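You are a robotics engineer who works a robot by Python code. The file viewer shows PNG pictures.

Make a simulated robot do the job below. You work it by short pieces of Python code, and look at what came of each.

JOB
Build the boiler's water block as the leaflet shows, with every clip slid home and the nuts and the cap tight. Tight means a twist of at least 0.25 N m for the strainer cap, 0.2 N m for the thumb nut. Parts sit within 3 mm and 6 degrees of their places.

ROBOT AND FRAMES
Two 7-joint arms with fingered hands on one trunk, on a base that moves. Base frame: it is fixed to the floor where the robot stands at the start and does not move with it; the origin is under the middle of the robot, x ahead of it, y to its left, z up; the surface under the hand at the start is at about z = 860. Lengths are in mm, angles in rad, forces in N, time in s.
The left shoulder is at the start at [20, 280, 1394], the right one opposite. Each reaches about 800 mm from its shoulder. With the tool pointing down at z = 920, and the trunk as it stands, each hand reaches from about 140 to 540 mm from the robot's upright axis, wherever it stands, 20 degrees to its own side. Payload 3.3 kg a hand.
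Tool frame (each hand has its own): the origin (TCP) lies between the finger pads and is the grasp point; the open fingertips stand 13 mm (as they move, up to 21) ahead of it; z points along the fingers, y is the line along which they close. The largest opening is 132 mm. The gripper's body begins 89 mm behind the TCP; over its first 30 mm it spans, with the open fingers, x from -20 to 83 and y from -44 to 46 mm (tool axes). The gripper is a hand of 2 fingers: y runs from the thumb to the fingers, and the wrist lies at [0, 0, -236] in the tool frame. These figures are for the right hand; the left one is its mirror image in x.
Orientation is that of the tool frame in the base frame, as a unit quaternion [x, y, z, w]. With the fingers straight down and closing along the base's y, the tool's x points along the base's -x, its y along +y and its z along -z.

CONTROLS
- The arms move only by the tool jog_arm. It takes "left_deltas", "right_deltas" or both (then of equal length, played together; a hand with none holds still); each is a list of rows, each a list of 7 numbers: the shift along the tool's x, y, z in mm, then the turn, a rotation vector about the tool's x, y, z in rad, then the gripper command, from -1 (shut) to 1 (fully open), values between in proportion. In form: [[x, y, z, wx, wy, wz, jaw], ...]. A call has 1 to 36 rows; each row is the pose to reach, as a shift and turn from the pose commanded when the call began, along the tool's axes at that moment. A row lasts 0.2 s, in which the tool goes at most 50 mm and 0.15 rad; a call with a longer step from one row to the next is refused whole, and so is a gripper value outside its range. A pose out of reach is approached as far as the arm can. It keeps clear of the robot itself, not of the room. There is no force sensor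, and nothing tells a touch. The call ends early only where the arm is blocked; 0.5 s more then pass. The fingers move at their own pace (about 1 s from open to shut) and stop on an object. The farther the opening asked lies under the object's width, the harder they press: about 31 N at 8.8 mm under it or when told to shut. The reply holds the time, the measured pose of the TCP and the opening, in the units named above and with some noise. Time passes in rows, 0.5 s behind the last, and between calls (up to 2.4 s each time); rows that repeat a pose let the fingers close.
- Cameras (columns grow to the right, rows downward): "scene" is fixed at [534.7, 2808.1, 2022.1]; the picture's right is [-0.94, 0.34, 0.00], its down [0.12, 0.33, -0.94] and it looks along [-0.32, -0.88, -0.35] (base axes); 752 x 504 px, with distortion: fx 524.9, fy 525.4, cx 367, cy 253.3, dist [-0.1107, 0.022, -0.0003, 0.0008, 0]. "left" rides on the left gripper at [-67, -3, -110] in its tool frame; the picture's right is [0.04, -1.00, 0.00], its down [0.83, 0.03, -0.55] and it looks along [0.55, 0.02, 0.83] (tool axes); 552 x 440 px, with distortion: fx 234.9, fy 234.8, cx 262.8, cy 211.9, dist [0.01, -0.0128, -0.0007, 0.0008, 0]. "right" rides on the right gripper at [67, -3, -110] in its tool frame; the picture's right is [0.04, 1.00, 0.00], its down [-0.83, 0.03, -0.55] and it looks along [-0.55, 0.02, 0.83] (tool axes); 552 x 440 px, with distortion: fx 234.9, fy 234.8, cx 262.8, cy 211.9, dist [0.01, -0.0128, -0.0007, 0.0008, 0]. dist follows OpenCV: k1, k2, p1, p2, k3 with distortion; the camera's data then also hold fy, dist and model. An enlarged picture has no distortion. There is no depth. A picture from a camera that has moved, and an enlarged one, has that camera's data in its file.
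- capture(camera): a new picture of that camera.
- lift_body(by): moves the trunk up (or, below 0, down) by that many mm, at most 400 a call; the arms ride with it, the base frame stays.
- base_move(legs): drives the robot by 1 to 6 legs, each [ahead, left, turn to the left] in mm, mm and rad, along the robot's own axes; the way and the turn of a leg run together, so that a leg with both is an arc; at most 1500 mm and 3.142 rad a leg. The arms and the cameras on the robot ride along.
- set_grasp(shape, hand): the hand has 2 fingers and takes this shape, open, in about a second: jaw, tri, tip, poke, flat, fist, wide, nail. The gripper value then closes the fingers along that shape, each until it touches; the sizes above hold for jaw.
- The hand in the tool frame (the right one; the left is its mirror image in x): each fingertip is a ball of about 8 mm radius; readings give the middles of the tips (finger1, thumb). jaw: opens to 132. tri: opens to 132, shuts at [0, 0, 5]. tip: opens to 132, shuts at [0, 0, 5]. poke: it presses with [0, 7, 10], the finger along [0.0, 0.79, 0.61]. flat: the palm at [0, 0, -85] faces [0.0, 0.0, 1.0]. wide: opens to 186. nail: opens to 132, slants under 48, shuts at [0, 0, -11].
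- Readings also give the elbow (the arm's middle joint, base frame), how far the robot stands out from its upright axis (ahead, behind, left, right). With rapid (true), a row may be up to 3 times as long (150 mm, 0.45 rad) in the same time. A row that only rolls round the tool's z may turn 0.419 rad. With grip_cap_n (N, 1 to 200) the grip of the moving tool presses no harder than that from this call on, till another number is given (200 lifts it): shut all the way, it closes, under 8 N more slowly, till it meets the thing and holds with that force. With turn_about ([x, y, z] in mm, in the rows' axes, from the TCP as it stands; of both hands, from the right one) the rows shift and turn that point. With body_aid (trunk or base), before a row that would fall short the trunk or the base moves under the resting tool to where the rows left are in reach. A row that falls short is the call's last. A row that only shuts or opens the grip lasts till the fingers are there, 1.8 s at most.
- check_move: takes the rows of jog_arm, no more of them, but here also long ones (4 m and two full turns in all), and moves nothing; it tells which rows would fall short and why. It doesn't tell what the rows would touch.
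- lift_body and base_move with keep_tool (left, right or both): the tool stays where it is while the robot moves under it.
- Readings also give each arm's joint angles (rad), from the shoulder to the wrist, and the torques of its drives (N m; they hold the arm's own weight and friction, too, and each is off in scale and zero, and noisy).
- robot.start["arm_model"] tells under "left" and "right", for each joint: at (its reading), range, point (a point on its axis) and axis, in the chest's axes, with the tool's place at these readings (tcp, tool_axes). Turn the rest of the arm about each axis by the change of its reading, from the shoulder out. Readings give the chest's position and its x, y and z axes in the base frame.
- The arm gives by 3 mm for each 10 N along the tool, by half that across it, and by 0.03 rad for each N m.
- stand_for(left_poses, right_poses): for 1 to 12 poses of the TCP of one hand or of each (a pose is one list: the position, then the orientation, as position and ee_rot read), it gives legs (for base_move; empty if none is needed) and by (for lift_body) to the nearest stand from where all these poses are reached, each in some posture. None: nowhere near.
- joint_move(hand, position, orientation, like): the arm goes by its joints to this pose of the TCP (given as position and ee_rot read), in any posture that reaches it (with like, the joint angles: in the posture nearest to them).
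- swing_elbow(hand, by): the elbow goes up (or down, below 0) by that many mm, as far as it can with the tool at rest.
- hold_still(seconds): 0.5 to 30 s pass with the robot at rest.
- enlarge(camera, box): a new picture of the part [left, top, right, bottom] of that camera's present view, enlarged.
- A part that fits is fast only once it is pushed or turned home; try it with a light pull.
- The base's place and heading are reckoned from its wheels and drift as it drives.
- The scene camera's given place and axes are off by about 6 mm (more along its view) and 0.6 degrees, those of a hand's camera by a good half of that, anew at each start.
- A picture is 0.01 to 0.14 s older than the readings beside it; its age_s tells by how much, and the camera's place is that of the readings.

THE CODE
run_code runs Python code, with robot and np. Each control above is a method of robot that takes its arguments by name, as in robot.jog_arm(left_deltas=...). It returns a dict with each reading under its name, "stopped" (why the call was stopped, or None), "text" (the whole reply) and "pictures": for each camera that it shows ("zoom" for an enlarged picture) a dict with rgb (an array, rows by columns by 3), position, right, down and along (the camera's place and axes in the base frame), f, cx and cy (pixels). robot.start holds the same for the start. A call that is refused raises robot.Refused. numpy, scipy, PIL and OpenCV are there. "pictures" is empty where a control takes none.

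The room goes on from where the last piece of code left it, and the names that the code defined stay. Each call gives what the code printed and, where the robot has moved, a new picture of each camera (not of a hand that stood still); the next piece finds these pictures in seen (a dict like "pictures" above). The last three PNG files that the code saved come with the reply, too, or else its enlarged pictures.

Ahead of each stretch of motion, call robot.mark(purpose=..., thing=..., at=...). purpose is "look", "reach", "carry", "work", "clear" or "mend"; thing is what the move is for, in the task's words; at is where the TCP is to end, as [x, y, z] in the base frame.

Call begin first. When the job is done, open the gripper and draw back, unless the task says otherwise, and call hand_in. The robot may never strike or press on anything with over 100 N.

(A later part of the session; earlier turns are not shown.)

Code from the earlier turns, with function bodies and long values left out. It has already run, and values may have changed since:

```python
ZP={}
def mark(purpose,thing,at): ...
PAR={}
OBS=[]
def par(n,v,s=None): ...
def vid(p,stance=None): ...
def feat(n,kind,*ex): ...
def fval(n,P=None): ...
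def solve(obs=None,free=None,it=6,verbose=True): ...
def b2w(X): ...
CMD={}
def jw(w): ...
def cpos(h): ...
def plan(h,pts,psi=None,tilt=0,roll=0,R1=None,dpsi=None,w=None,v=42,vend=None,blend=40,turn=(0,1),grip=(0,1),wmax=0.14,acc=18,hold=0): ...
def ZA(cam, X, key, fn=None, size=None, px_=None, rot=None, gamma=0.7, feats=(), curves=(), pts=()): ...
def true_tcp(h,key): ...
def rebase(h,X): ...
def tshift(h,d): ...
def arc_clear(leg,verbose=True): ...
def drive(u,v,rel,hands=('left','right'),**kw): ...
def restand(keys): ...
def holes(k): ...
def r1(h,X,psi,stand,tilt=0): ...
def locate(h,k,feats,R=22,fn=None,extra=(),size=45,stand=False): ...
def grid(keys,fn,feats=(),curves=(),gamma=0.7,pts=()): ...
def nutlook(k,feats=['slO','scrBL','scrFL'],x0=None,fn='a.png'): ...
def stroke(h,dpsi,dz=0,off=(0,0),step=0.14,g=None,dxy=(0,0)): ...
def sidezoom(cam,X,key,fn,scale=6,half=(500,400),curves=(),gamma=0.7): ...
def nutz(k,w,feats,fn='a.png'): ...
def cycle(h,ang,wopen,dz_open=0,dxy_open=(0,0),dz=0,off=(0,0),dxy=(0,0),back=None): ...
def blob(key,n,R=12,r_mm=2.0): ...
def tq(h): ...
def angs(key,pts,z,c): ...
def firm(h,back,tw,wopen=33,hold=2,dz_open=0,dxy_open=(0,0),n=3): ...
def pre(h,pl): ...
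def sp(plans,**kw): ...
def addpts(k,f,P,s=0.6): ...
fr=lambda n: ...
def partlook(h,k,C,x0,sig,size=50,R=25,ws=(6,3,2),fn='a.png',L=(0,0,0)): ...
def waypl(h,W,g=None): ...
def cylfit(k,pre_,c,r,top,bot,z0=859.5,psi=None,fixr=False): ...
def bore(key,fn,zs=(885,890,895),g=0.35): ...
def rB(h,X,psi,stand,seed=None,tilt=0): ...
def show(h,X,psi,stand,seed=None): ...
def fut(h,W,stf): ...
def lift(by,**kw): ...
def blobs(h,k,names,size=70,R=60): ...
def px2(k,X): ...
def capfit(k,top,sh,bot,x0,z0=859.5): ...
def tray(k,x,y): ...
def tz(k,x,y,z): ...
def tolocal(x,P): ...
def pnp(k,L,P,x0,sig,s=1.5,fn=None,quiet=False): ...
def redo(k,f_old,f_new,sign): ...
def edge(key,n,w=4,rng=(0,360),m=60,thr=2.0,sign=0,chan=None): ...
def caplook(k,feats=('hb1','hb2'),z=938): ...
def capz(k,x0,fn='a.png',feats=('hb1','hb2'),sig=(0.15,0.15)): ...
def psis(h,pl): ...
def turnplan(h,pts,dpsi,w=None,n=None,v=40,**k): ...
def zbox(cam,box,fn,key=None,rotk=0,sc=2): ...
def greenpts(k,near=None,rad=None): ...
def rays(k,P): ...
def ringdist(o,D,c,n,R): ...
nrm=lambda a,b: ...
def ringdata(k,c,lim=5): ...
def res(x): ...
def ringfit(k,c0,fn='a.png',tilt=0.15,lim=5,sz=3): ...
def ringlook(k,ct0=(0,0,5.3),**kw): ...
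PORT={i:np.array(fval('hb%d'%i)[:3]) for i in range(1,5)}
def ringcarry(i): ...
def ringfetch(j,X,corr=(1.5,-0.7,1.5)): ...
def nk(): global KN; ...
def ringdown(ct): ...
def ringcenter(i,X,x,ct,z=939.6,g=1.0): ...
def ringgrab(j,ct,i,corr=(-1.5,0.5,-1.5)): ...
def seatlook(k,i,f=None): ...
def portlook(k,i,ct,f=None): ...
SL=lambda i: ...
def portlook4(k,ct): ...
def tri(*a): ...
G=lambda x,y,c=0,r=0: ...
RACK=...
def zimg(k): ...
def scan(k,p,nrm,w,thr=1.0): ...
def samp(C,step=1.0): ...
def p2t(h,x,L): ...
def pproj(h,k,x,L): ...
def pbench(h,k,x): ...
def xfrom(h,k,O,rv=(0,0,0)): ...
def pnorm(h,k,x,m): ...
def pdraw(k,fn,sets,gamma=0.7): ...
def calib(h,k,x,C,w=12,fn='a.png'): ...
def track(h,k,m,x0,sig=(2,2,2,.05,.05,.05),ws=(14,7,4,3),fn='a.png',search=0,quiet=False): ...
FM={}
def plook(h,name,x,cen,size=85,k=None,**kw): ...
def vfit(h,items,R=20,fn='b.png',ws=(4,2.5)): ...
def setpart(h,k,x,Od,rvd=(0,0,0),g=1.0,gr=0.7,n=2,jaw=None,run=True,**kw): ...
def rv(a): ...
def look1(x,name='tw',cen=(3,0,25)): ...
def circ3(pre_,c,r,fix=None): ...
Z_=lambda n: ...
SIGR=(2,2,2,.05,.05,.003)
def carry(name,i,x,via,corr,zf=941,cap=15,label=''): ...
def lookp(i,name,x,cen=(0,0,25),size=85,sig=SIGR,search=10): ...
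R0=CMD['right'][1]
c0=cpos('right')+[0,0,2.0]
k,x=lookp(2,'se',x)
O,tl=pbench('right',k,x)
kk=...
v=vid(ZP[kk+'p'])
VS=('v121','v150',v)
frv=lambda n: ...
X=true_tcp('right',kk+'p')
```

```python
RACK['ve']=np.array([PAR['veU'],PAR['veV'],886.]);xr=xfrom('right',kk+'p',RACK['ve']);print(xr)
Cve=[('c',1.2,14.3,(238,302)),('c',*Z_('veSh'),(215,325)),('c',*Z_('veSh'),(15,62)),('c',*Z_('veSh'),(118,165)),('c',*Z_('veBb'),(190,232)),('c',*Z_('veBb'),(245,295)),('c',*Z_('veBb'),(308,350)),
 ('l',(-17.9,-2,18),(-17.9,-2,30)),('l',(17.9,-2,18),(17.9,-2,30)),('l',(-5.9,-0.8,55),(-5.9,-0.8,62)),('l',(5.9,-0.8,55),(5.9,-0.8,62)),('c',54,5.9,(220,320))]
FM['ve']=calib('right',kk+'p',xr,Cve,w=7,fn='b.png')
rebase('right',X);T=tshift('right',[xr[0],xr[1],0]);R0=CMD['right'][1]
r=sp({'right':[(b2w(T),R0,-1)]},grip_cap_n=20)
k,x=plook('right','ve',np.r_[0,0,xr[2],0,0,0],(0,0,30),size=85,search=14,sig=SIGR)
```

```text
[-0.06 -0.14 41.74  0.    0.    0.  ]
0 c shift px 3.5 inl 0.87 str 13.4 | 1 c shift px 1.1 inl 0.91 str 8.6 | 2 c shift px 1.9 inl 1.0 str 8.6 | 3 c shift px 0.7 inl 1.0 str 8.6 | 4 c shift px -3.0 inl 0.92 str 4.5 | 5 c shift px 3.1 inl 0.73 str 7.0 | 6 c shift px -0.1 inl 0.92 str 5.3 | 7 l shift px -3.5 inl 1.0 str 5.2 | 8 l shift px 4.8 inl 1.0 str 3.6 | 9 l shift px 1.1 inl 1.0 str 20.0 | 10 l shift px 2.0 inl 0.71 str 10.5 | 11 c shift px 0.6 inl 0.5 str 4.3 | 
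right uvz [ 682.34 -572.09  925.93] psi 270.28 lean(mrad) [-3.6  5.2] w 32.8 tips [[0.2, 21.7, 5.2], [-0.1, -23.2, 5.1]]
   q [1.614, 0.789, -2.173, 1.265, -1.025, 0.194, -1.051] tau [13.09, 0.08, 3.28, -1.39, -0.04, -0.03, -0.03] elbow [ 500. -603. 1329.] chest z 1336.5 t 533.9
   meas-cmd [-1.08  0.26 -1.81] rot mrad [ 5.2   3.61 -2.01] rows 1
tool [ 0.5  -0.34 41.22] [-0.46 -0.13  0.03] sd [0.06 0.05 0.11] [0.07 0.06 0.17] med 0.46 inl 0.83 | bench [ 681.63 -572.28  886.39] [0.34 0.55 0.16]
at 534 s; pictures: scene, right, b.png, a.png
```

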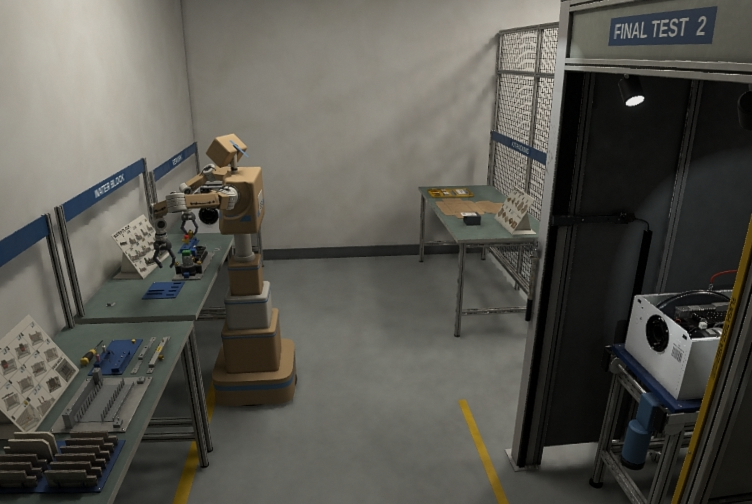

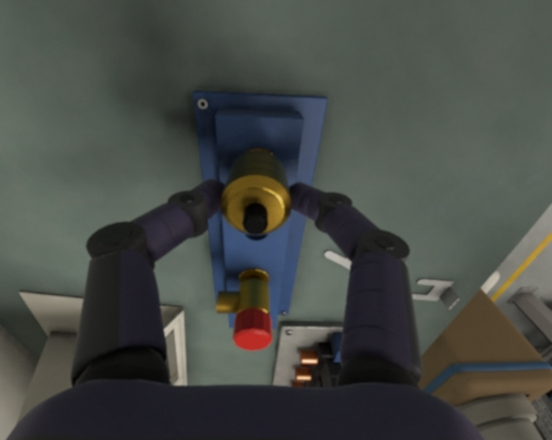

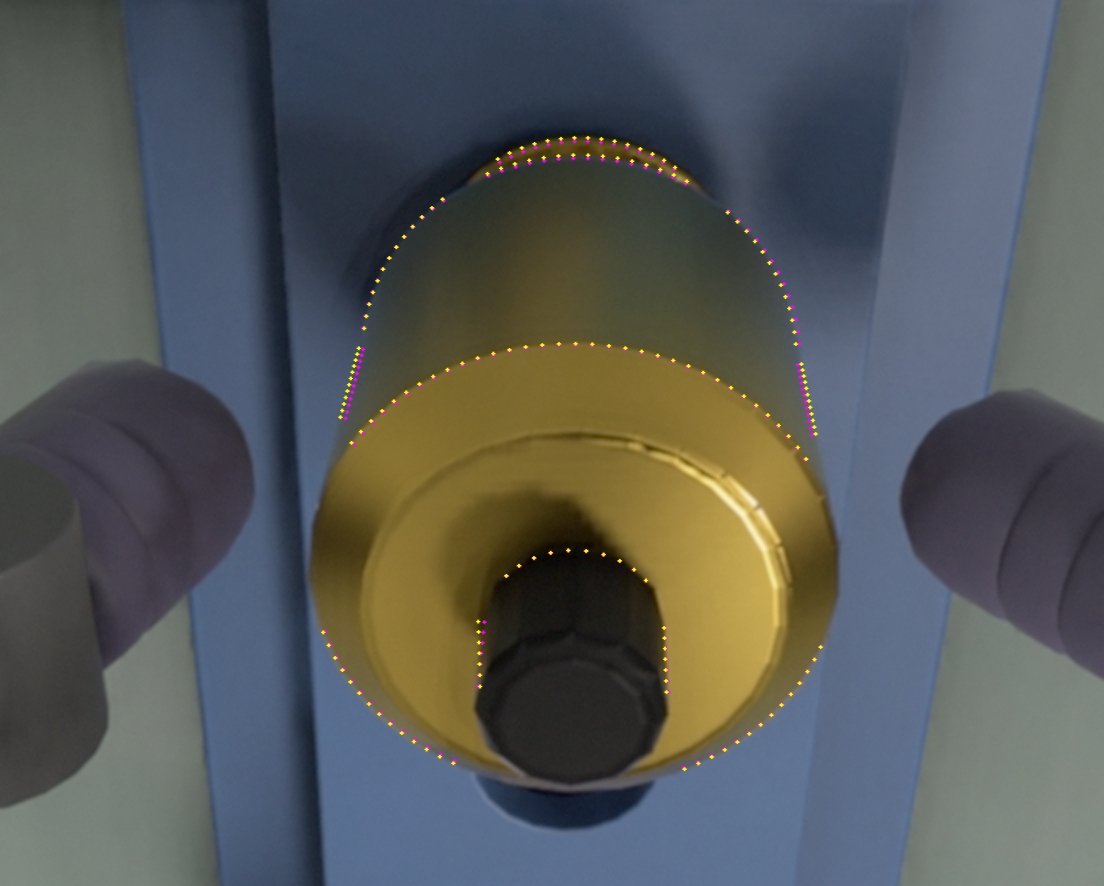

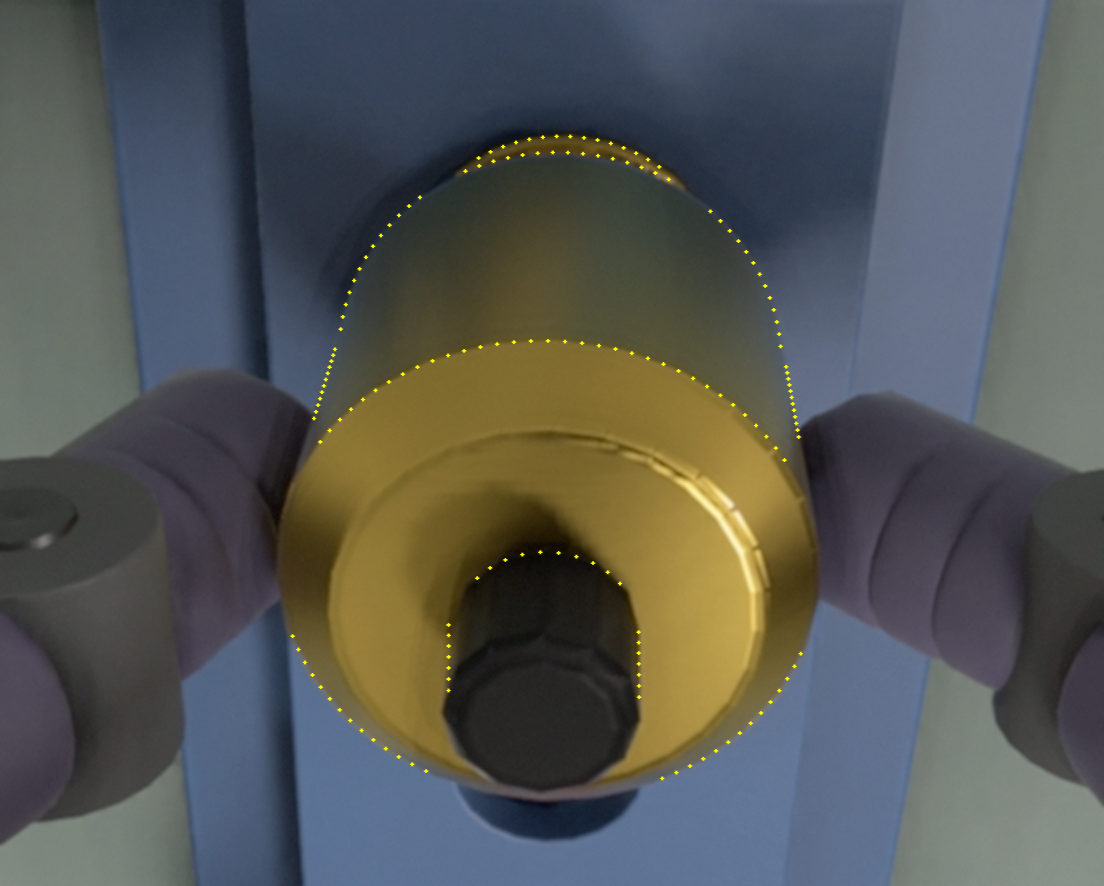

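```python
carry('ve',3,x,[[645,-525,955],[580,-350,964]],[-3.3,-0.8,-0.5],cap=20,label='air vent')
k,x=lookp(3,'ve',x,cen=(0,0,28),size=90)
```

```text
[[683.0, -572.0, 895.0], [681.0, -569.0, 921.0], [662.0, -546.0, 942.0], [642.0, -516.0, 955.0], [629.0, -481.0, 957.0], [615.0, -445.0, 959.0], [602.0, -410.0, 961.0], [589.0, -374.0, 963.0], [578.0, -338.0, 963.0], [571.0, -301.0, 960.0], [564.0, -264.0, 958.0], [561.0, -240.0, 948.0], [561.0, -235.0, 940.0]]
right uvz [ 561.87 -234.56  982.84] psi 270.28 lean(mrad) [-4.8  3.6] w 31.3 tips [[0.4, 20.1, 5.3], [-0.1, -23.2, 5.1]]
   q [1.682, 0.119, -1.929, 1.913, -1.208, -0.01, 0.201] tau [12.83, 0.23, 4.2, -0.53, -0.18, 0.21, -0.12] elbow [ 568. -420. 1362.] chest z 1339.3 t 537.8
   meas-cmd [ 1.59 -0.36  1.12] rot mrad [ 3.6   4.81 -2.01] rows 13
None
obs 9 median rms 1.17 worst [('r142a', 'hc4', 2.6), ('r142B', 'stB', 2.0), ('r142b', 'roL4', 1.5), ('r142a', 'rfR4', 1.1), ('r142b', 'rfR3', 0.7)]
v167 [ 0.08 -0.97 -0.53] mrad [-4.34 -3.74  2.5 ] +- [0.03 0.02 0.06 0.3  0.48 0.2 ]
right true tcp [ 562.52 -233.21  982.11]  -cmd [2.24 0.99 0.39]  reading-true [-0.65 -1.36  0.73] rot-cmd mrad [-0.51 -3.08 -2.14]
tool [ 0.99 -1.   40.25] [-0.13 -1.04  0.06] sd [0.07 0.06 0.13] [0.09 0.08 0.17] med 0.67 inl 0.63 | bench [ 563.67 -234.17  941.86] [ 1.07 -0.07  0.22]
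flange [-0.28 -0.31 31.79] [ 1.07 -0.07  0.22]
at 538 s; pictures: scene, right, b.png, a.png
```

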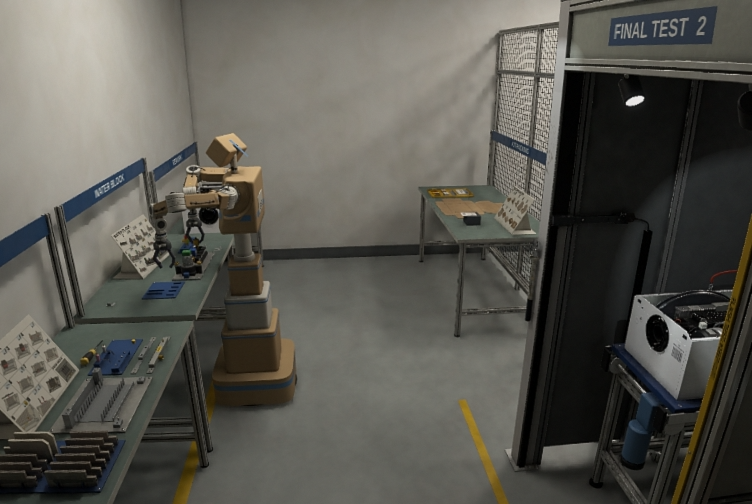

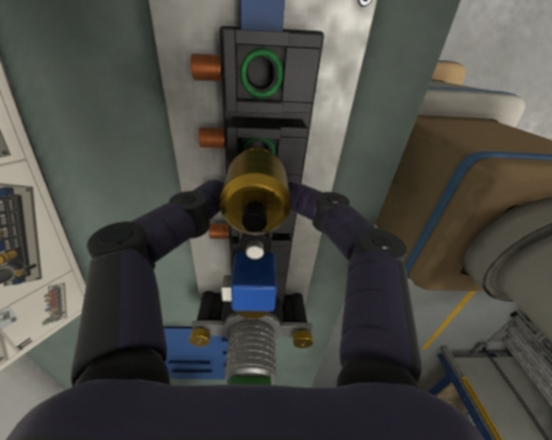

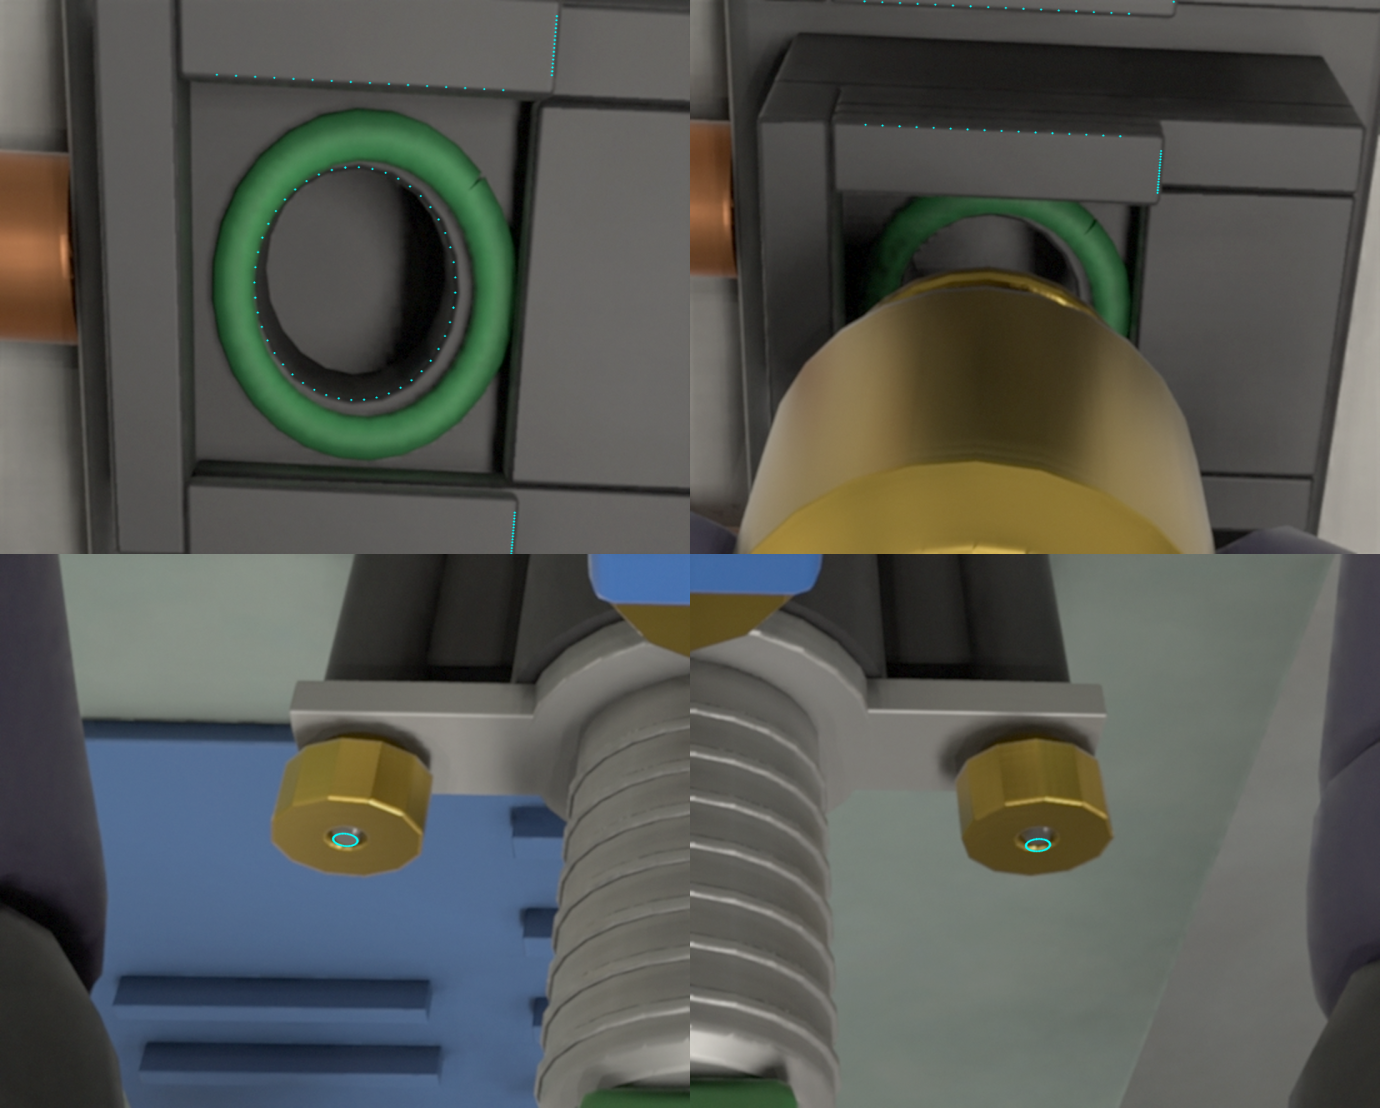

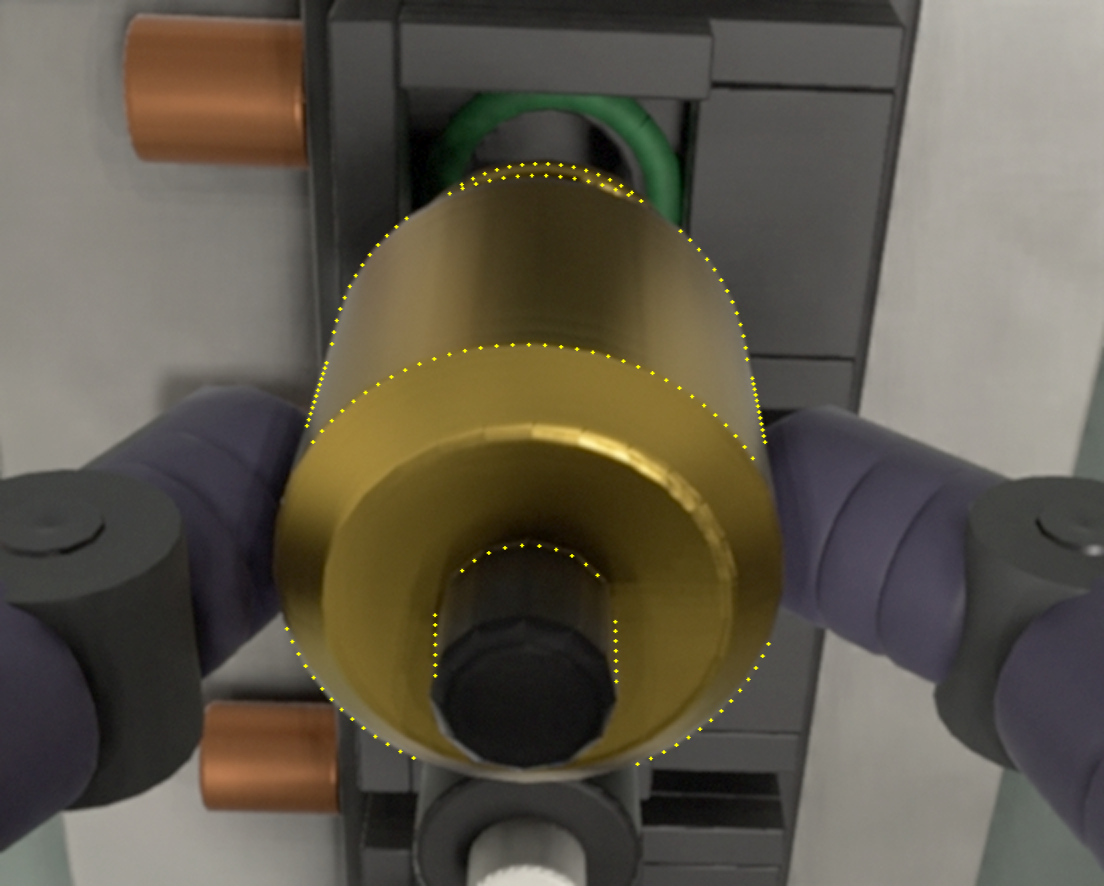

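```python
r=setpart('right',k,x,np.r_[PORT[3][:2]+[0,-0.4],920],gr=0,n=5,grip_cap_n=20)
k,x=lookp(3,'ve',x,cen=(0,0,28),size=90)
```

```text
move [  0.28  -0.09 -21.86] turn deg [-0.  0. -0.]
right uvz [ 561.82 -234.35  959.34] psi 270.28 lean(mrad) [-3.6  5.2] w 31.3 tips [[0.4, 20.1, 5.3], [-0.1, -23.2, 5.1]]
   q [1.63, 0.112, -1.963, 1.874, -1.182, -0.061, 0.168] tau [12.92, 1.07, 4.23, 0.29, -0.35, 0.05, -0.01] elbow [ 570. -422. 1348.] chest z 1339.3 t 539.3
   meas-cmd [-0.97 -1.05 -0.91] rot mrad [ 5.2   3.61 -2.01] rows 5
obs 8 median rms 1.08 worst [('r143a', 'hc4', 2.4), ('r143B', 'stB', 1.8), ('r143a', 'rfR4', 1.0), ('r143b', 'rfR3', 0.9), ('r143b', 'roR3', 0.6)]
v168 [ 0.62 -0.01  0.29] mrad [-2.4  -5.88  3.81] +- [0.02 0.01 0.06 0.27 0.44 0.18]
right true tcp [ 562.38 -233.84  959.89]  -cmd [-0.42 -0.54 -0.36]  reading-true [-0.56 -0.5  -0.55] rot-cmd mrad [-0.13 -2.29 -1.26]
tool [ 0.47 -1.12 40.13] [ 0.05 -2.25  0.07] sd [0.08 0.06 0.12] [0.09 0.08 0.17] med 0.58 inl 0.69 | bench [ 563.61 -234.27  919.76] [ 2.3  -0.2   0.26]
flange [-0.33 -0.41  9.69] [ 2.3  -0.2   0.26]
at 539 s; pictures: scene, right, b.png, a.png
```

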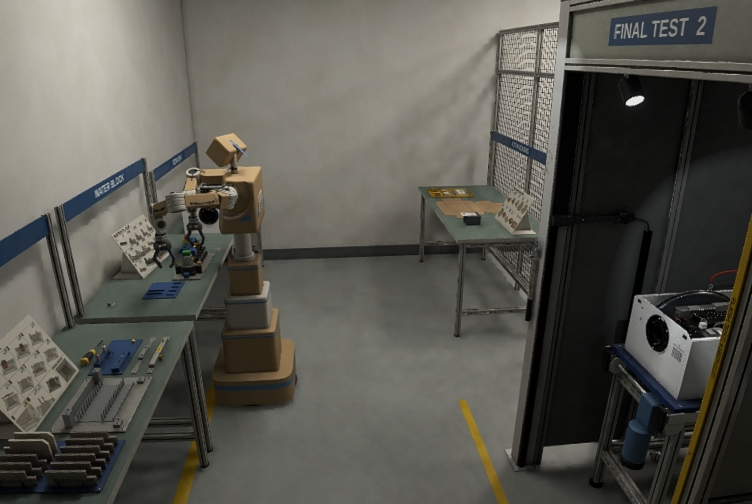

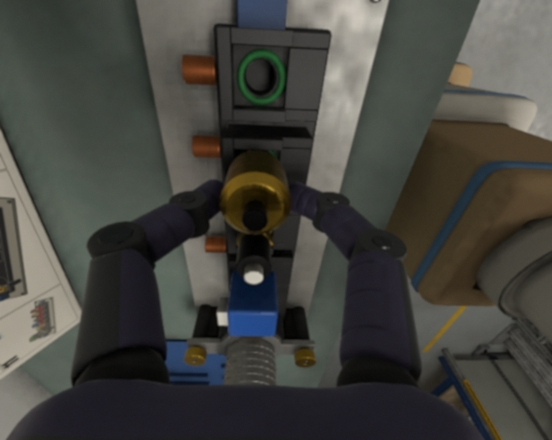

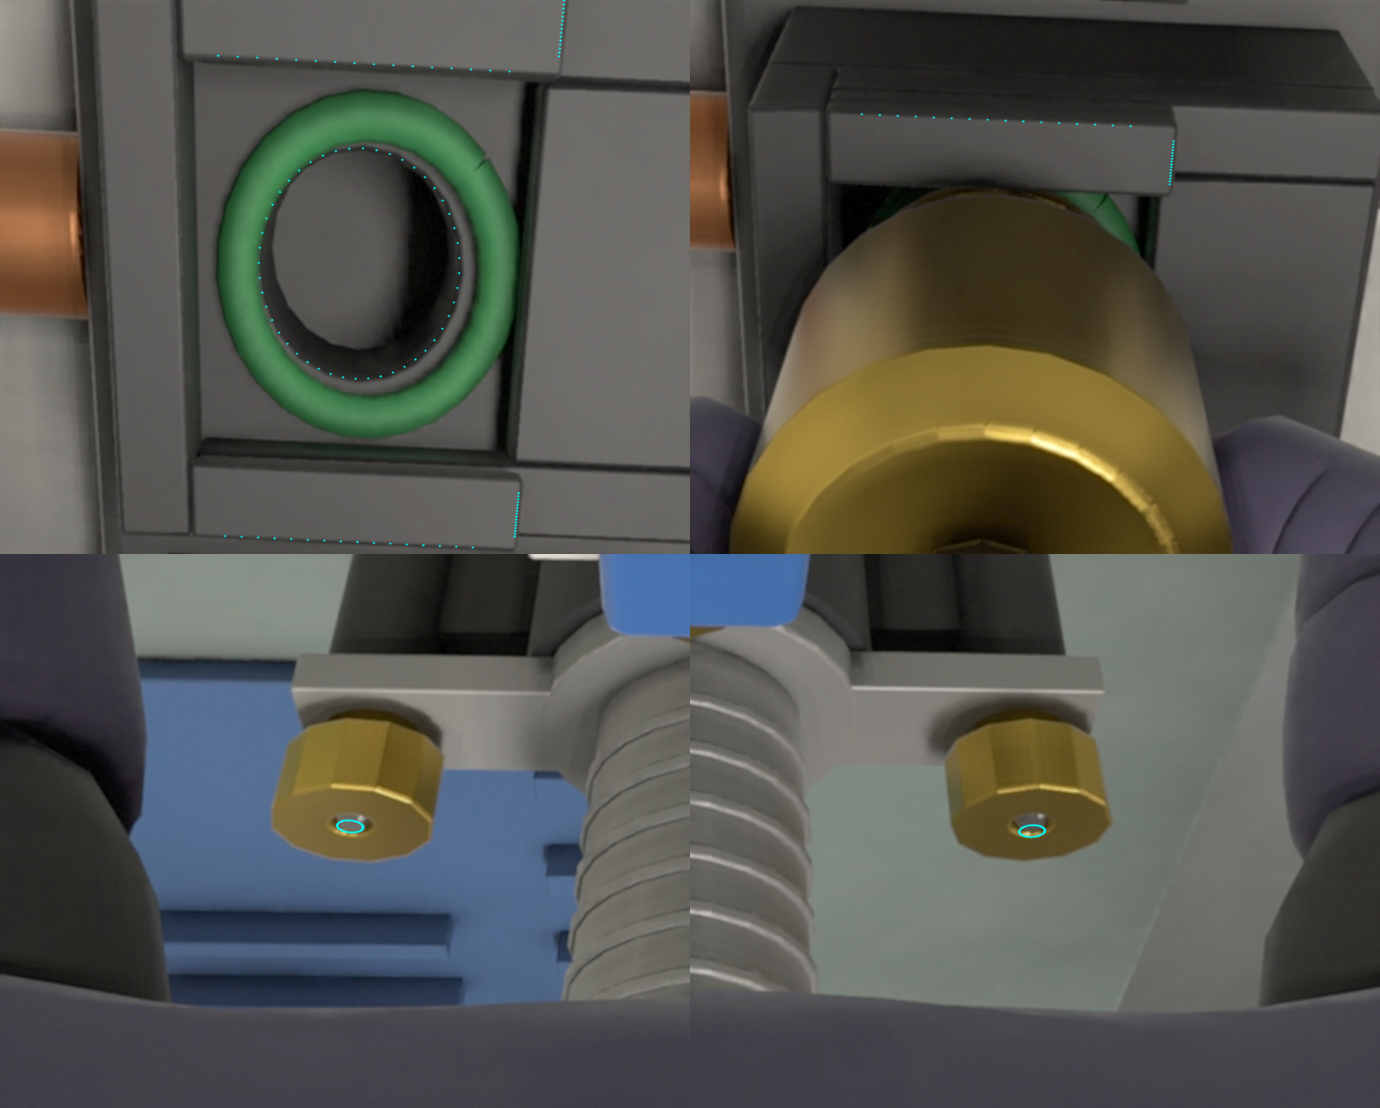

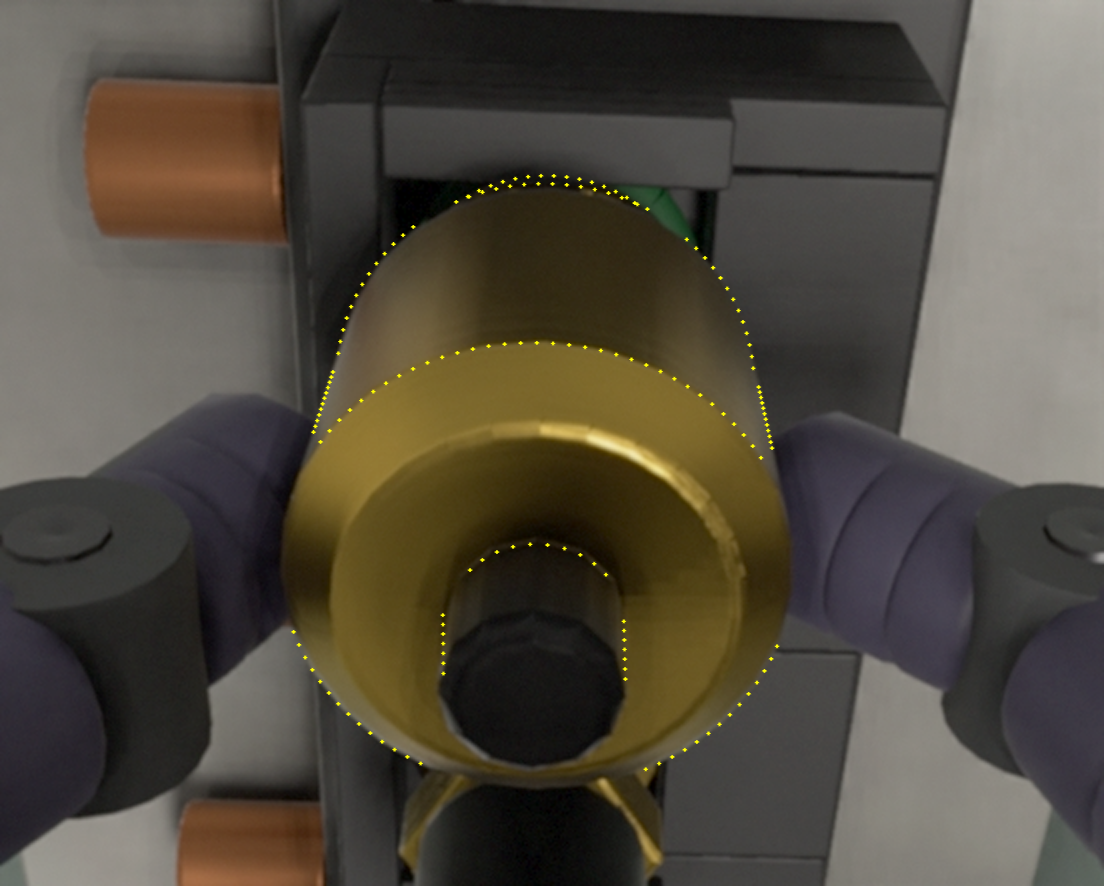

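```python
mark('work','press the air vent home',[563,-232.5,954])
rebase('right',true_tcp('right',k));c0=cpos('right');R0=CMD['right'][1]
r=sp({'right':[(b2w(c0+d),R0,-1) for d in ([0.2,1.5,-2.5],[0.3,1.9,-5.8],[0.3,1.9,-9.0])]},grip_cap_n=20)
k,x=lookp(3,'ve',x,cen=(0,0,28),size=90)
```

```text
right true tcp [ 562.38 -233.84  959.89]  -cmd [-0.42 -0.54 -0.36]  reading-true [-0.56 -0.5  -0.55] rot-cmd mrad [-0.13 -2.29 -1.26]
right uvz [ 562.14 -232.17  954.04] psi 270.44 lean(mrad) [-3.61  5.2 ] w 31.1 tips [[0.4, 20.1, 5.3], [-0.1, -23.2, 5.1]]
   q [1.613, 0.103, -1.972, 1.852, -1.173, -0.072, 0.154] tau [10.91, 1.5, 2.16, -0.05, -0.47, -0.19, -0.08] elbow [ 572. -421. 1340.] chest z 1339.9 t 540.2
   meas-cmd [-0.54 -0.23  3.15] rot mrad [5.2 3.6 0.8] rows 3
obs 8 median rms 0.95 worst [('r144a', 'hc4', 2.2), ('r144B', 'stB', 1.6), ('r144a', 'rfL4', 0.7), ('r144a', 'riR4', 0.6), ('r144b', 'roR3', 0.6)]
v169 [ 0.18 -0.54  0.18] mrad [-1.91 -4.13  1.23] +- [0.02 0.01 0.06 0.26 0.4  0.18]
right true tcp [ 563.27 -232.32  953.61]  -cmd [ 0.58 -0.38  2.73]  reading-true [-1.12  0.15  0.43] rot-cmd mrad [ 0.53 -2.81 -1.57]
tool [ 1.23 -0.96 39.92] [ 0.   -0.52  0.09] sd [0.09 0.06 0.12] [0.09 0.1  0.17] med 0.62 inl 0.67 | bench [ 564.36 -233.49  913.7 ] [ 0.62 -0.19  0.22]
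flange [0.42 0.37 3.62] [ 0.62 -0.19  0.22]
at 540 s; pictures: scene, right, b.png, a.png
```

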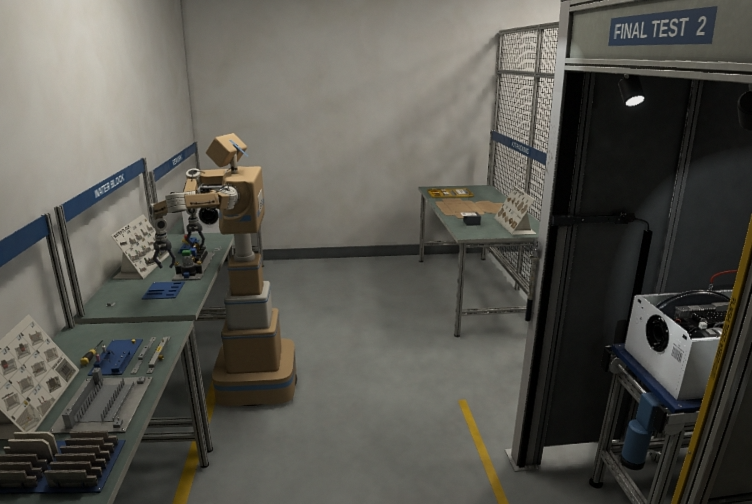

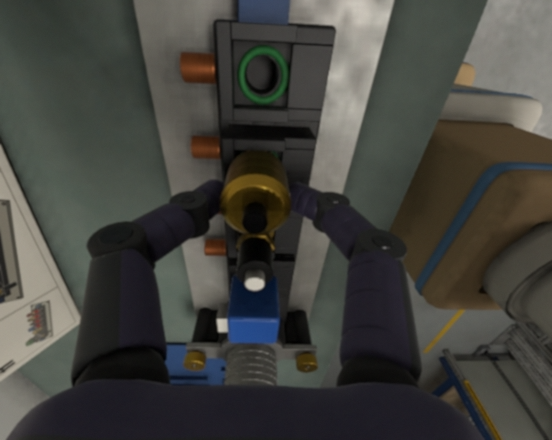

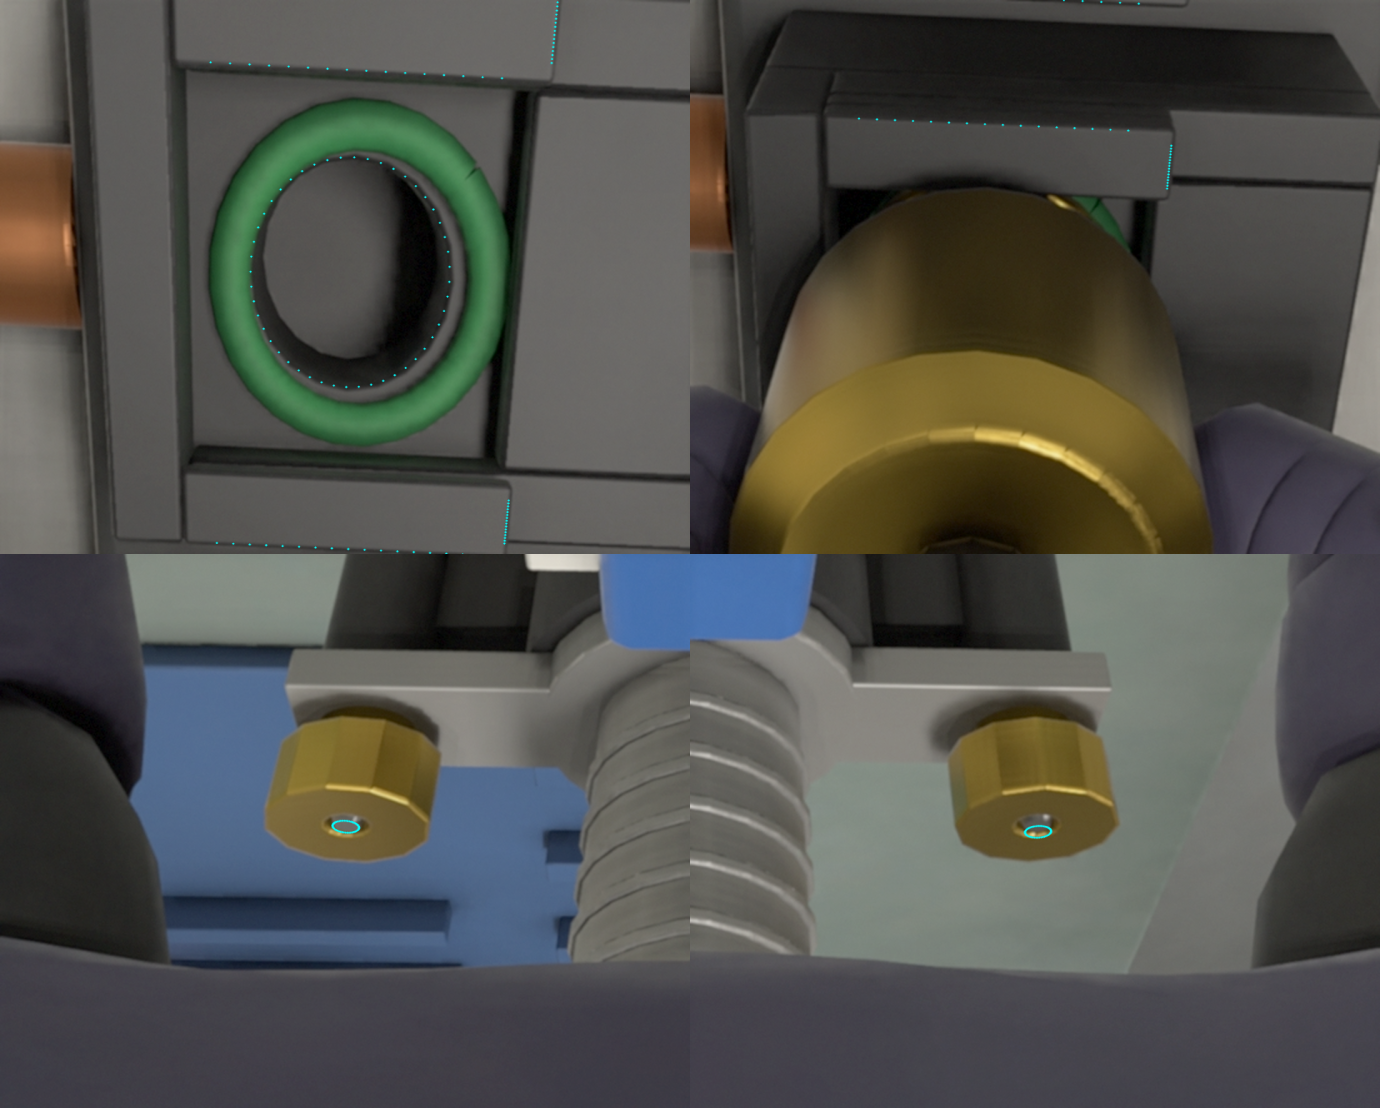

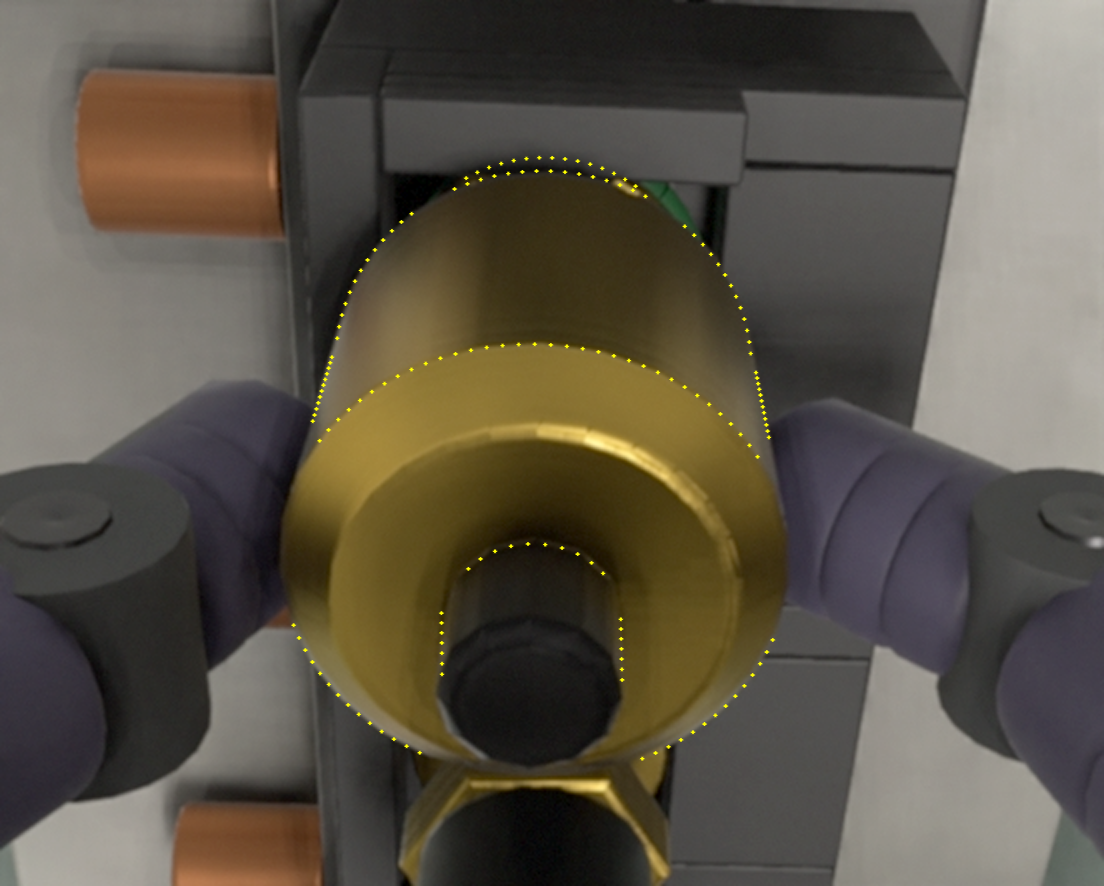

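```python
mark('clear','air vent',[563,-232.5,954])
R0=CMD['right'][1];c0=cpos('right')+[0,0,2.2]
r=sp({'right':[(b2w(c0),R0,jw(50)),(b2w(c0),R0,jw(50))]},grip_cap_n=20)
k,x=lookp(3,'ve',x,cen=(0,0,28),size=90)
O,tl=pbench('right',k,x)
if abs(O[2]-914)<1.2 and abs(tl[:2]).max()<0.04:
    X=true_tcp('right',k);rebase('right',X)
    T=RACK['sa']+[0,0,55.5];mark('reach','safety valve',T);T=T+[2.3,0.3,-0.3]
    pl=plan('right',[X+[0,-36,18],[630,-380,990],T+[0,8,40],T],psi=285.4,w=44,v=44,blend=28,turn=(0.25,0.8),grip=(0.3,0.7))
    r=sp({'right':pl},grip_cap_n=20);print(r['stopped'])
    n=nk();kk='r%d'%n
    ZA('right',RACK['sa']+[4,0,30],kk+'p','a.png',size=90,rot=False,pts=[fval(a) for a in('cvN','cvF','cvB')])
```

```text
right uvz [ 563.67 -234.23  952.94] psi 270.28 lean(mrad) [-4.4  0.8] w 50.5 tips [[0.3, 32.0, 5.2], [0.3, -33.7, 3.9]]
   q [1.613, 0.106, -1.972, 1.854, -1.175, -0.072, 0.154] tau [11.96, -0.38, 3.99, 0.16, -0.13, -0.01, -0.03] elbow [ 572. -421. 1340.] chest z 1339.1 t 541.1
   meas-cmd [ 0.98 -2.29 -0.15] rot mrad [ 0.8   4.4  -2.01] rows 2
obs 8 median rms 0.93 worst [('r145a', 'hc4', 2.2), ('r145B', 'stB', 1.8), ('r145F', 'stF', 0.7), ('r145a', 'rfL4', 0.7), ('r145a', 'rfR4', 0.7)]
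v170 [ 0.39 -0.36 -1.51] mrad [-2.87 -4.21  2.09] +- [0.02 0.01 0.06 0.26 0.41 0.17]
right true tcp [ 563.68 -233.48  953.03]  -cmd [ 1.   -1.54 -0.06]  reading-true [-0.01 -0.75 -0.09] rot-cmd mrad [-0.48 -2.24 -1.83]
tool [ 0.17 -0.48 39.25] [0.22 0.02 0.1 ] sd [0.1  0.06 0.12] [0.09 0.11 0.17] med 0.63 inl 0.71 | bench [ 564.27 -233.62  913.77] [ 0.01 -0.37  0.2 ]
flange [0.33 0.24 3.7 ] [ 0.01 -0.37  0.2 ]
right true tcp [ 563.68 -233.48  953.03]  -cmd [ 1.   -1.54 -0.06]  reading-true [-0.01 -0.75 -0.09] rot-cmd mrad [-0.48 -2.24 -1.83]
right uvz [ 683.23 -461.49  940.75] psi 284.92 lean(mrad) [-0.99 -1.74] w 44.8 tips [[0.4, 31.6, 5.2], [0.2, -30.9, 4.4]]
   q [1.663, 0.599, -2.182, 1.463, -1.019, 0.129, -0.948] tau [13.13, -0.45, 3.3, -1.69, -0.01, -0.08, -0.07] elbow [ 538. -559. 1346.] chest z 1341.5 t 543.6
   meas-cmd [-2.67 -1.29 -0.45] rot mrad [-1.74  0.99 -8.39] rows 10
None
at 544 s; pictures: scene, right, b.png, a.png
```

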